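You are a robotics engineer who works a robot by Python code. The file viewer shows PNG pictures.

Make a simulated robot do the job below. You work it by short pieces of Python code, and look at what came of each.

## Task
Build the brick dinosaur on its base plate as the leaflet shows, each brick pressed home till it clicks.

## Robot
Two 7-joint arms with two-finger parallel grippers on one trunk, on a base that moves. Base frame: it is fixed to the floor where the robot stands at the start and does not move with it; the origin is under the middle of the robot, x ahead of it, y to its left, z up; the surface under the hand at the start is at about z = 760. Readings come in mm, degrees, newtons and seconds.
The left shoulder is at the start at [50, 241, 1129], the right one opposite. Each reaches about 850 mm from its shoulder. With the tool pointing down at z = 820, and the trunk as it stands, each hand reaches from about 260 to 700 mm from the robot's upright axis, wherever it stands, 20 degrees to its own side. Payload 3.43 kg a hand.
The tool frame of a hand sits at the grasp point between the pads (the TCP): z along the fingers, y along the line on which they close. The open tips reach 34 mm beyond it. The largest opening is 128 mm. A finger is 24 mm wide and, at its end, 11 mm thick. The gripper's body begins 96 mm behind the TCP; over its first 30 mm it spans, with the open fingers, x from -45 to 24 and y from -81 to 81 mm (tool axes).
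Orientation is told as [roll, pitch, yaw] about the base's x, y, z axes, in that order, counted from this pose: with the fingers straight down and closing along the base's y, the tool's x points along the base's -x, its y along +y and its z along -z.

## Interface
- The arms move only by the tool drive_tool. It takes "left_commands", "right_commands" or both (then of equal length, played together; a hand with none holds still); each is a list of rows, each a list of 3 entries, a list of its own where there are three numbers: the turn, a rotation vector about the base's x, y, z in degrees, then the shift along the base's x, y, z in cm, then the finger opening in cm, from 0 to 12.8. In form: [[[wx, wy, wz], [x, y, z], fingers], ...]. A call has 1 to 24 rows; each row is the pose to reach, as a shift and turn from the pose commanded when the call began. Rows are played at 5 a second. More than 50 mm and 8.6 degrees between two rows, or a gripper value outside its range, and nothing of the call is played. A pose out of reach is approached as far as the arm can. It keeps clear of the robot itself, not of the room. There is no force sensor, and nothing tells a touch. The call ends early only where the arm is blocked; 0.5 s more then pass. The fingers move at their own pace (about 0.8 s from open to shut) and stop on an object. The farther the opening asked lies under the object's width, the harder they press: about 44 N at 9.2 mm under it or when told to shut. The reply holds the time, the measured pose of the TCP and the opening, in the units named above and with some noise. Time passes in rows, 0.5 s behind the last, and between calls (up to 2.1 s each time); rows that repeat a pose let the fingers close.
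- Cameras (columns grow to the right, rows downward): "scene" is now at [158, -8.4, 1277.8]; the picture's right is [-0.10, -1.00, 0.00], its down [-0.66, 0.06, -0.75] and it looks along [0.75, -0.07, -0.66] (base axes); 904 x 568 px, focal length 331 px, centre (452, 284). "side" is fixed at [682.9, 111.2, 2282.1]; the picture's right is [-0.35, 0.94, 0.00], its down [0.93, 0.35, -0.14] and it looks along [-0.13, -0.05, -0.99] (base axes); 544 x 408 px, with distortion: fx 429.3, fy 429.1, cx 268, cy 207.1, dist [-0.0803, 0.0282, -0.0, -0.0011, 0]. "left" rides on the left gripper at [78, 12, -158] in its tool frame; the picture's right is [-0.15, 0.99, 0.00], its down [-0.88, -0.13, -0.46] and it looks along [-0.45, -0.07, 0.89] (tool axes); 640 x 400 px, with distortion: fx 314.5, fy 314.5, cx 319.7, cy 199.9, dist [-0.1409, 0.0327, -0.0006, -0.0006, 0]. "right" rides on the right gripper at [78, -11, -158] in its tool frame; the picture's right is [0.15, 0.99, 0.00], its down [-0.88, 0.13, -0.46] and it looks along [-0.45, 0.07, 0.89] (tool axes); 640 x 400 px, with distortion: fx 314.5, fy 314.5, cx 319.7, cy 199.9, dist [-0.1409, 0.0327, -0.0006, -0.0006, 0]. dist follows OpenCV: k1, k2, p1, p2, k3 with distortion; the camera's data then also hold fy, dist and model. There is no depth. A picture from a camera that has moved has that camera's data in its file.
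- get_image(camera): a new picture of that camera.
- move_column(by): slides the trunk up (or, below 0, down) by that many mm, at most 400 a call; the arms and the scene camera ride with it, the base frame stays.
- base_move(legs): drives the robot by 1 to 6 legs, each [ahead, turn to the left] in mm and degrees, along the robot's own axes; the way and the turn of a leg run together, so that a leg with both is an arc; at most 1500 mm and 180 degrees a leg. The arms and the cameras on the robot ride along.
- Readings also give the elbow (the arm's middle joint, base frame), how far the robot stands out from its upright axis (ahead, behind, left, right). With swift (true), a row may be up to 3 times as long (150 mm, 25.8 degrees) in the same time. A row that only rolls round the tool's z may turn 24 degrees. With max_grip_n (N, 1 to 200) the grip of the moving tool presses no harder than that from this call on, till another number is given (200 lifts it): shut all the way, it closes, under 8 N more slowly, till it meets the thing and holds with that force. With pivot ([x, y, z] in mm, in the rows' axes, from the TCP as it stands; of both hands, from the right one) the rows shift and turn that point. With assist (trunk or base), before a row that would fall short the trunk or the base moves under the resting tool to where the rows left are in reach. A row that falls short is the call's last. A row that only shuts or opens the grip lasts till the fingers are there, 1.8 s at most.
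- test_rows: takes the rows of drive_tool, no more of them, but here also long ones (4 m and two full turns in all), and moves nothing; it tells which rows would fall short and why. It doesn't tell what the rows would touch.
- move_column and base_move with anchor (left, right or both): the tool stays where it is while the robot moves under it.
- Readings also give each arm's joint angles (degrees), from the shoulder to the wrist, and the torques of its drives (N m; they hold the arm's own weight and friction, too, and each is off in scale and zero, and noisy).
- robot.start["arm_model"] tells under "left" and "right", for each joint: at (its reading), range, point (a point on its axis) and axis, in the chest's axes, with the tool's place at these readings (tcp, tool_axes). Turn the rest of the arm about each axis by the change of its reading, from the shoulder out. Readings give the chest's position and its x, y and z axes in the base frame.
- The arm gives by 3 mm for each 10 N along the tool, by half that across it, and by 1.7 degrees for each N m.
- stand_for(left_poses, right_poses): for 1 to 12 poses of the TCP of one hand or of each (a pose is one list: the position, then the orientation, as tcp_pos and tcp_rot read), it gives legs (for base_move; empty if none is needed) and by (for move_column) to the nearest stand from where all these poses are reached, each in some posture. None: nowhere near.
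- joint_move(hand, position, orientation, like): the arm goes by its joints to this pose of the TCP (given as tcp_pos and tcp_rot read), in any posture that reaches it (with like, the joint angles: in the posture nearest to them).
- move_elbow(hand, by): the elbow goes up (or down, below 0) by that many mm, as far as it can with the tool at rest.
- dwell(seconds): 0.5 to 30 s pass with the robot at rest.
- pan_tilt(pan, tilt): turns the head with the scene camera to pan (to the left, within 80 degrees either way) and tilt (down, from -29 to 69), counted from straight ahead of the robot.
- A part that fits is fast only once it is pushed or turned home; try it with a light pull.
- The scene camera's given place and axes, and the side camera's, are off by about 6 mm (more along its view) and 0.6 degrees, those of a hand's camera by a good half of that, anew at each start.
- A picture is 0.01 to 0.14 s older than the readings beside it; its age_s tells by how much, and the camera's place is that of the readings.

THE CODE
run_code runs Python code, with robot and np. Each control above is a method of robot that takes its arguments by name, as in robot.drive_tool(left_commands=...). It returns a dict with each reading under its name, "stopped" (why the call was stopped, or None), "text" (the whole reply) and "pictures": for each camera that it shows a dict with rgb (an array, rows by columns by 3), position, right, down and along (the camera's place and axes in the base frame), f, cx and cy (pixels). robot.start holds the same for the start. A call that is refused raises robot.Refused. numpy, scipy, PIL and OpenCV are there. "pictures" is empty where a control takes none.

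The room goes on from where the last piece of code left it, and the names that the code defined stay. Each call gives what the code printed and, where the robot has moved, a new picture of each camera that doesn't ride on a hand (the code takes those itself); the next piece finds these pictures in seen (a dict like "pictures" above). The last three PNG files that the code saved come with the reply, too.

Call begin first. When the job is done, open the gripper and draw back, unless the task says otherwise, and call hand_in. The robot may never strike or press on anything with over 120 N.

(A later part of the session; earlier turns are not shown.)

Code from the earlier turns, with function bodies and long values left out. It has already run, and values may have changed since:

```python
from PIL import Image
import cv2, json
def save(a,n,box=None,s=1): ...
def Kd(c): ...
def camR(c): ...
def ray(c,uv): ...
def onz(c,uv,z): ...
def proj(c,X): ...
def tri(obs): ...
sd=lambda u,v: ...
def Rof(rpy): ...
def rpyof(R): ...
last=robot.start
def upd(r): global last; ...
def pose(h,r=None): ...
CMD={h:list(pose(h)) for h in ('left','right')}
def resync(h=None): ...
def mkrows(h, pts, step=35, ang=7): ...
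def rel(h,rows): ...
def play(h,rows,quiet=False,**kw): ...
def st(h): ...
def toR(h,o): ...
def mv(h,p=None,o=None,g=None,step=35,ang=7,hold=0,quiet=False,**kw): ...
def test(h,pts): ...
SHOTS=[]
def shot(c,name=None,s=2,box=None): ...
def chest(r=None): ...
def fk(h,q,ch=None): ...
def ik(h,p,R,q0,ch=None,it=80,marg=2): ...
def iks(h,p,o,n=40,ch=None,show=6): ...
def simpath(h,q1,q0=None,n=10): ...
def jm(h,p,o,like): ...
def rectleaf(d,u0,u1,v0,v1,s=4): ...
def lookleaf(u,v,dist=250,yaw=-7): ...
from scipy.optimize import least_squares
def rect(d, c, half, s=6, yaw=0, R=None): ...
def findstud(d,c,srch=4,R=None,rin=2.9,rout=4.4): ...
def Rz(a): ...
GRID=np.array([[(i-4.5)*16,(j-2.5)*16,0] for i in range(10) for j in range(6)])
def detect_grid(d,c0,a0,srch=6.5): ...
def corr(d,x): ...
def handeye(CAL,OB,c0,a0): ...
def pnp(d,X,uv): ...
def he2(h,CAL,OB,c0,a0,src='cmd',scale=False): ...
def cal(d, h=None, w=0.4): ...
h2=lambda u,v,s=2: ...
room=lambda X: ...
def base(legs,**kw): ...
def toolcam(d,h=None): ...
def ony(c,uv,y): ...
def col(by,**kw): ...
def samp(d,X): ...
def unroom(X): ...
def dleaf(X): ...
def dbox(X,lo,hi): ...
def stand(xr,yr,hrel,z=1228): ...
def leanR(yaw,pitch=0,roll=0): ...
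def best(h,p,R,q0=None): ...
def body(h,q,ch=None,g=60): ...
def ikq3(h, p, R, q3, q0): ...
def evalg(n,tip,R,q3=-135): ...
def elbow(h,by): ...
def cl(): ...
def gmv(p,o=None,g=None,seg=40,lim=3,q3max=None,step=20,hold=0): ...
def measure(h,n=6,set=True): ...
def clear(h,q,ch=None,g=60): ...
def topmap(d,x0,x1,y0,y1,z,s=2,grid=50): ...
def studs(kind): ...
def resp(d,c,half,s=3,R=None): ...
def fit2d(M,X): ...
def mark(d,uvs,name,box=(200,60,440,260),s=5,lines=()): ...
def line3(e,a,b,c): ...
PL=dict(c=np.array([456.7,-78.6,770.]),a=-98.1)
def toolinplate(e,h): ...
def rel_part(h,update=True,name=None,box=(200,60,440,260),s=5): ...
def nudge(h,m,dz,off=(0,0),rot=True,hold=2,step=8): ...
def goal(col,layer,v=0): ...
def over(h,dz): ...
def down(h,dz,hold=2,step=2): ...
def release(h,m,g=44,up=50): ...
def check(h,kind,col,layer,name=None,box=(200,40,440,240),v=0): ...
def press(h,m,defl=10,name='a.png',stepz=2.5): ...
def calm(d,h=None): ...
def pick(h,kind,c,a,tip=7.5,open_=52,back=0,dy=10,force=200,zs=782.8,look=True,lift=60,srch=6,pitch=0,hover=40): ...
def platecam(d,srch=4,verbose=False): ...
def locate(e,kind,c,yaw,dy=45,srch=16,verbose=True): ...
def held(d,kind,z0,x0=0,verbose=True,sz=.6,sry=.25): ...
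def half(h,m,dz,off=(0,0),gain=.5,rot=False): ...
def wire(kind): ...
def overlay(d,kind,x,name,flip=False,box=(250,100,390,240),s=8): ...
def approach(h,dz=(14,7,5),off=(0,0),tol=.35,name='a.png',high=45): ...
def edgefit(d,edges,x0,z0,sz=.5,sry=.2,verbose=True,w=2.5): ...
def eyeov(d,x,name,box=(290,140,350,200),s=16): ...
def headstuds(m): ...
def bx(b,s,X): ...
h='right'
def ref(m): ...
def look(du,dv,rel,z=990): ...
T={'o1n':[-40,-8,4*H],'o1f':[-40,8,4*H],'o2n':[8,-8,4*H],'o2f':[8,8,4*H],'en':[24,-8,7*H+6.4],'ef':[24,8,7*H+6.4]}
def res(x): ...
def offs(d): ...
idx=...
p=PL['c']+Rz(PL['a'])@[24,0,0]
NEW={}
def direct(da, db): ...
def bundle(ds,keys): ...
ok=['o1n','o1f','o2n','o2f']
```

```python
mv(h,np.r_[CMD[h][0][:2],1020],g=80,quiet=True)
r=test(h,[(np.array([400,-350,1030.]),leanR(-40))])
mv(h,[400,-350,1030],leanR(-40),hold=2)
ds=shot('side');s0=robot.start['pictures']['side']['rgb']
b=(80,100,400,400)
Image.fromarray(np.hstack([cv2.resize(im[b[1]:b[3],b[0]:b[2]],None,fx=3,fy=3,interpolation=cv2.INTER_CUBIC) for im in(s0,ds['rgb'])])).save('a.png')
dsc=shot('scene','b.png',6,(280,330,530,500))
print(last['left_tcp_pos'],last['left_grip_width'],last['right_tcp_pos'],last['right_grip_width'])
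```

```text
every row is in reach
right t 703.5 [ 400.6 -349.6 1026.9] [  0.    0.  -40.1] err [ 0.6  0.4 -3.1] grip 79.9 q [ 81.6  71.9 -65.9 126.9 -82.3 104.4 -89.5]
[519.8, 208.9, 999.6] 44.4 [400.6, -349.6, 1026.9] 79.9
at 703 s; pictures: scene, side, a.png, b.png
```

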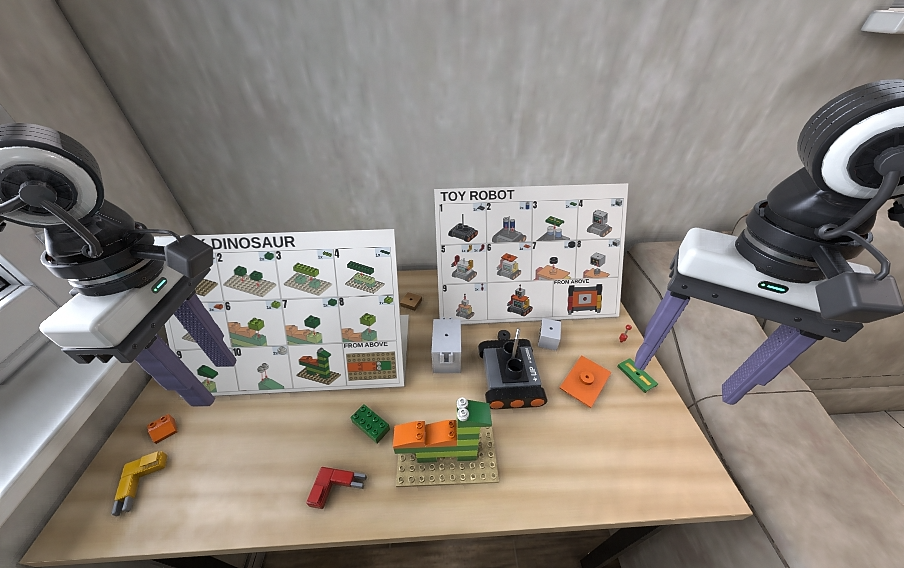

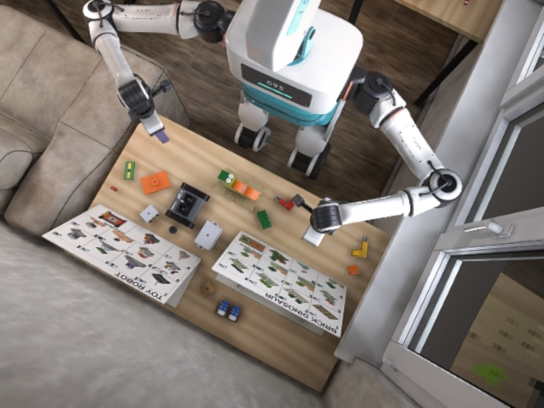

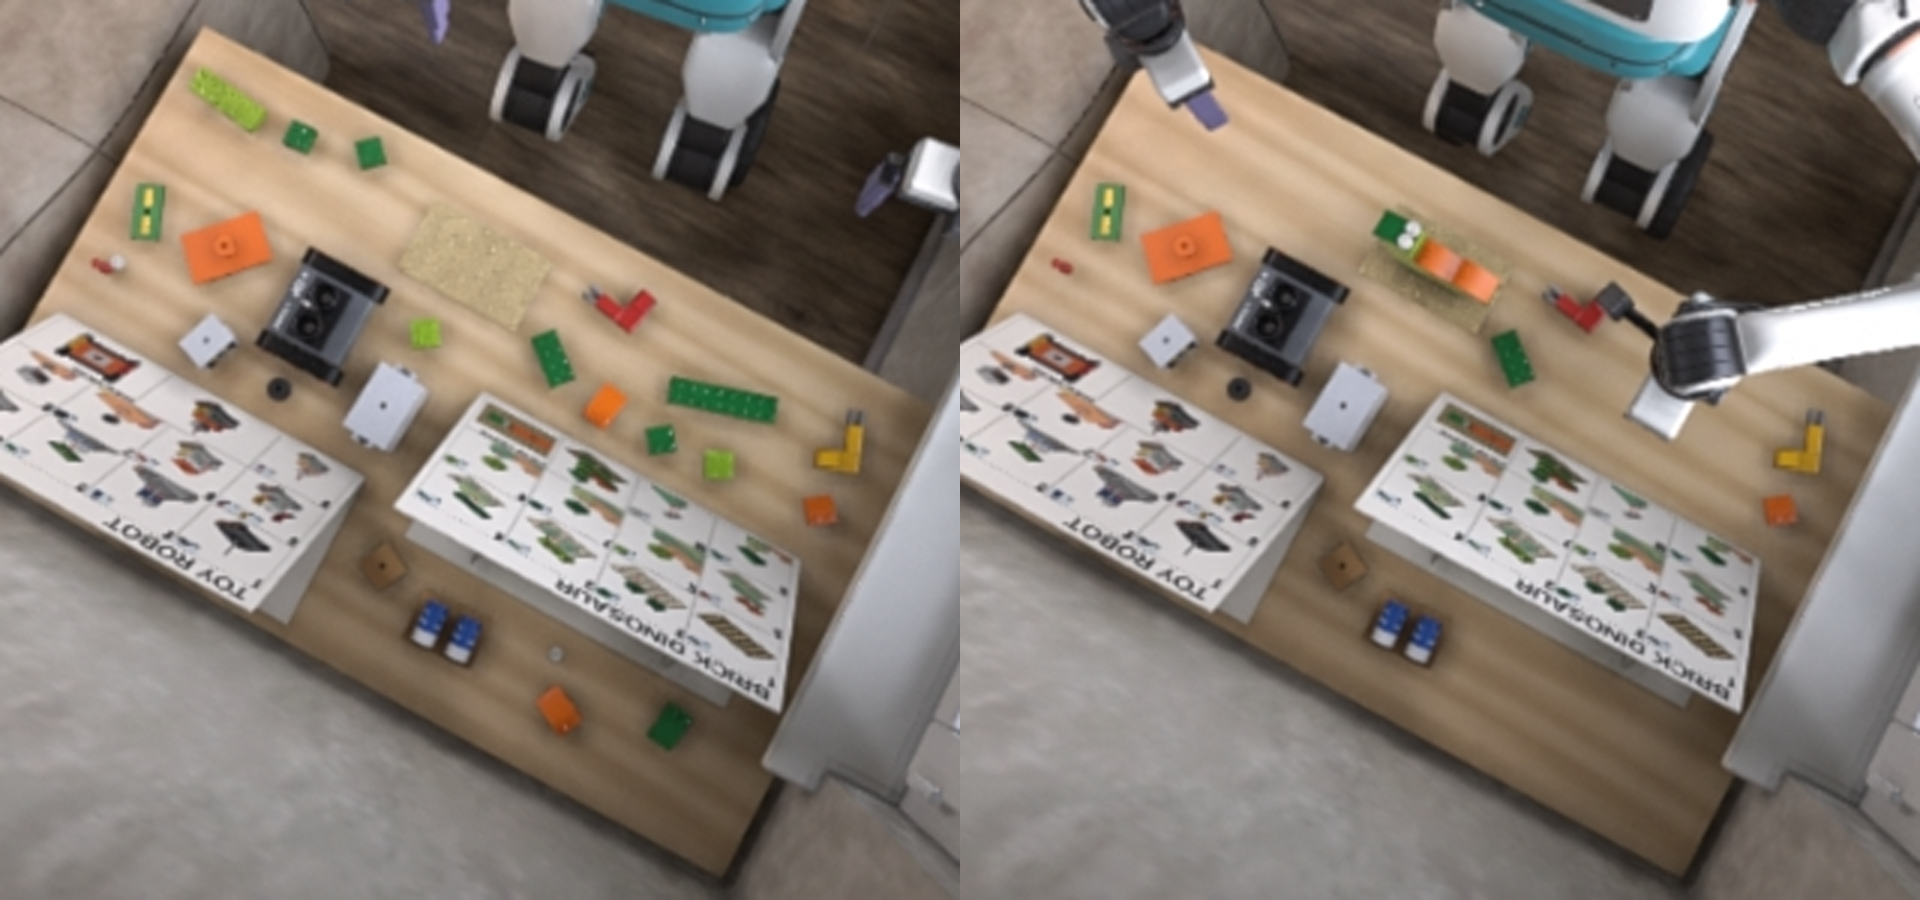

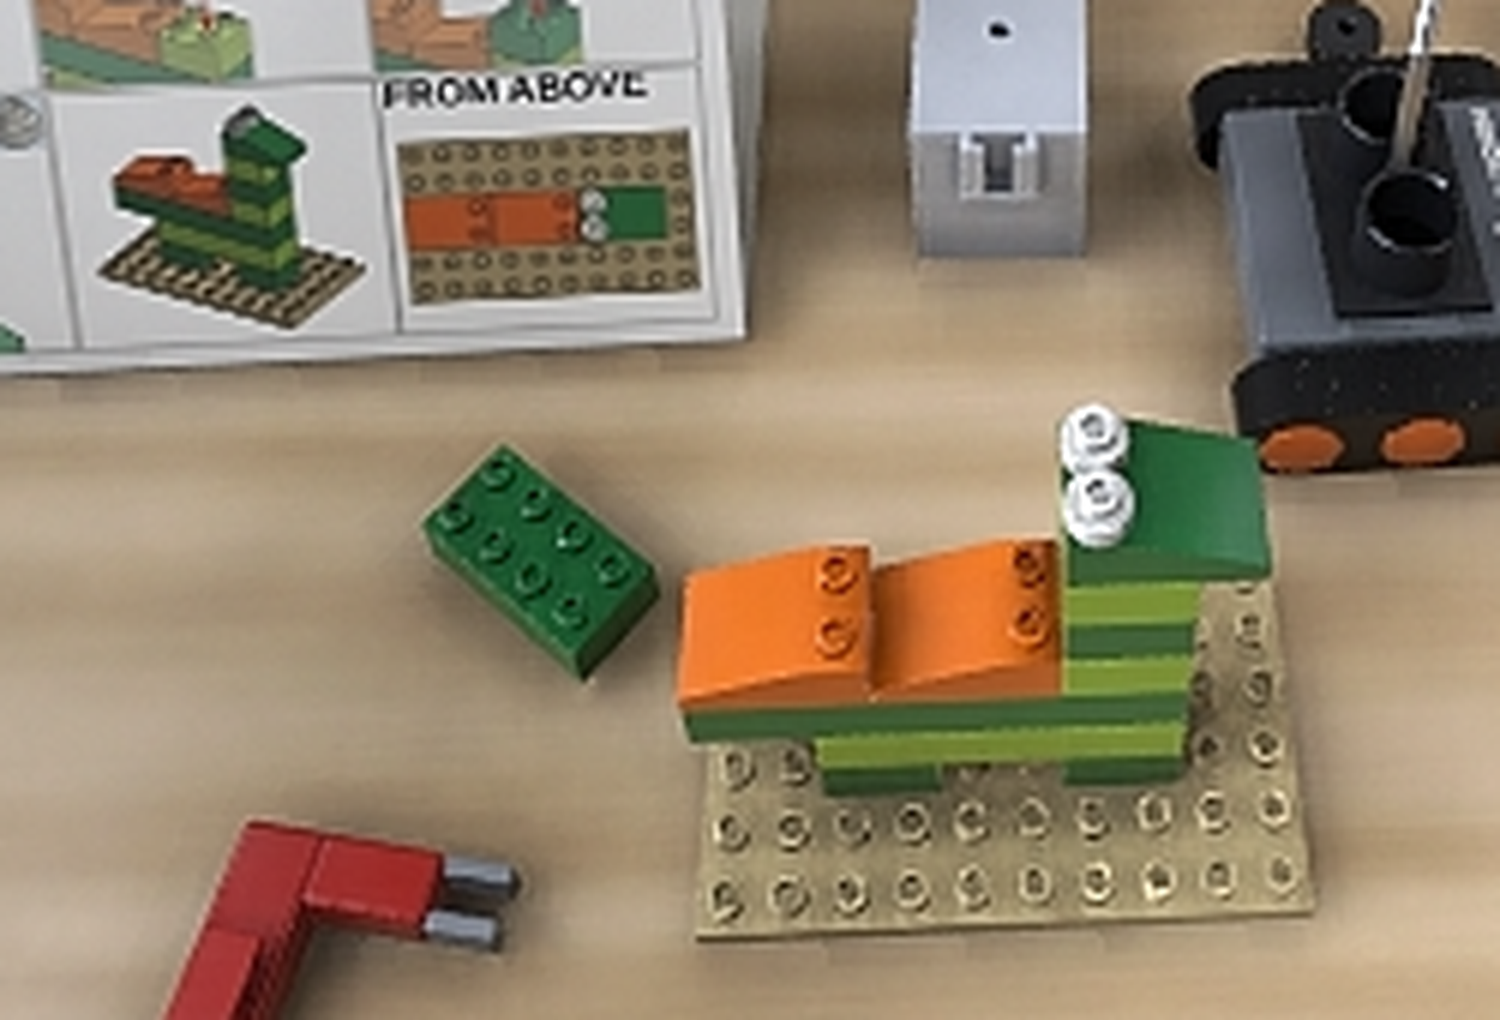

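Request:
hand_in()

```text
Handed in.
```

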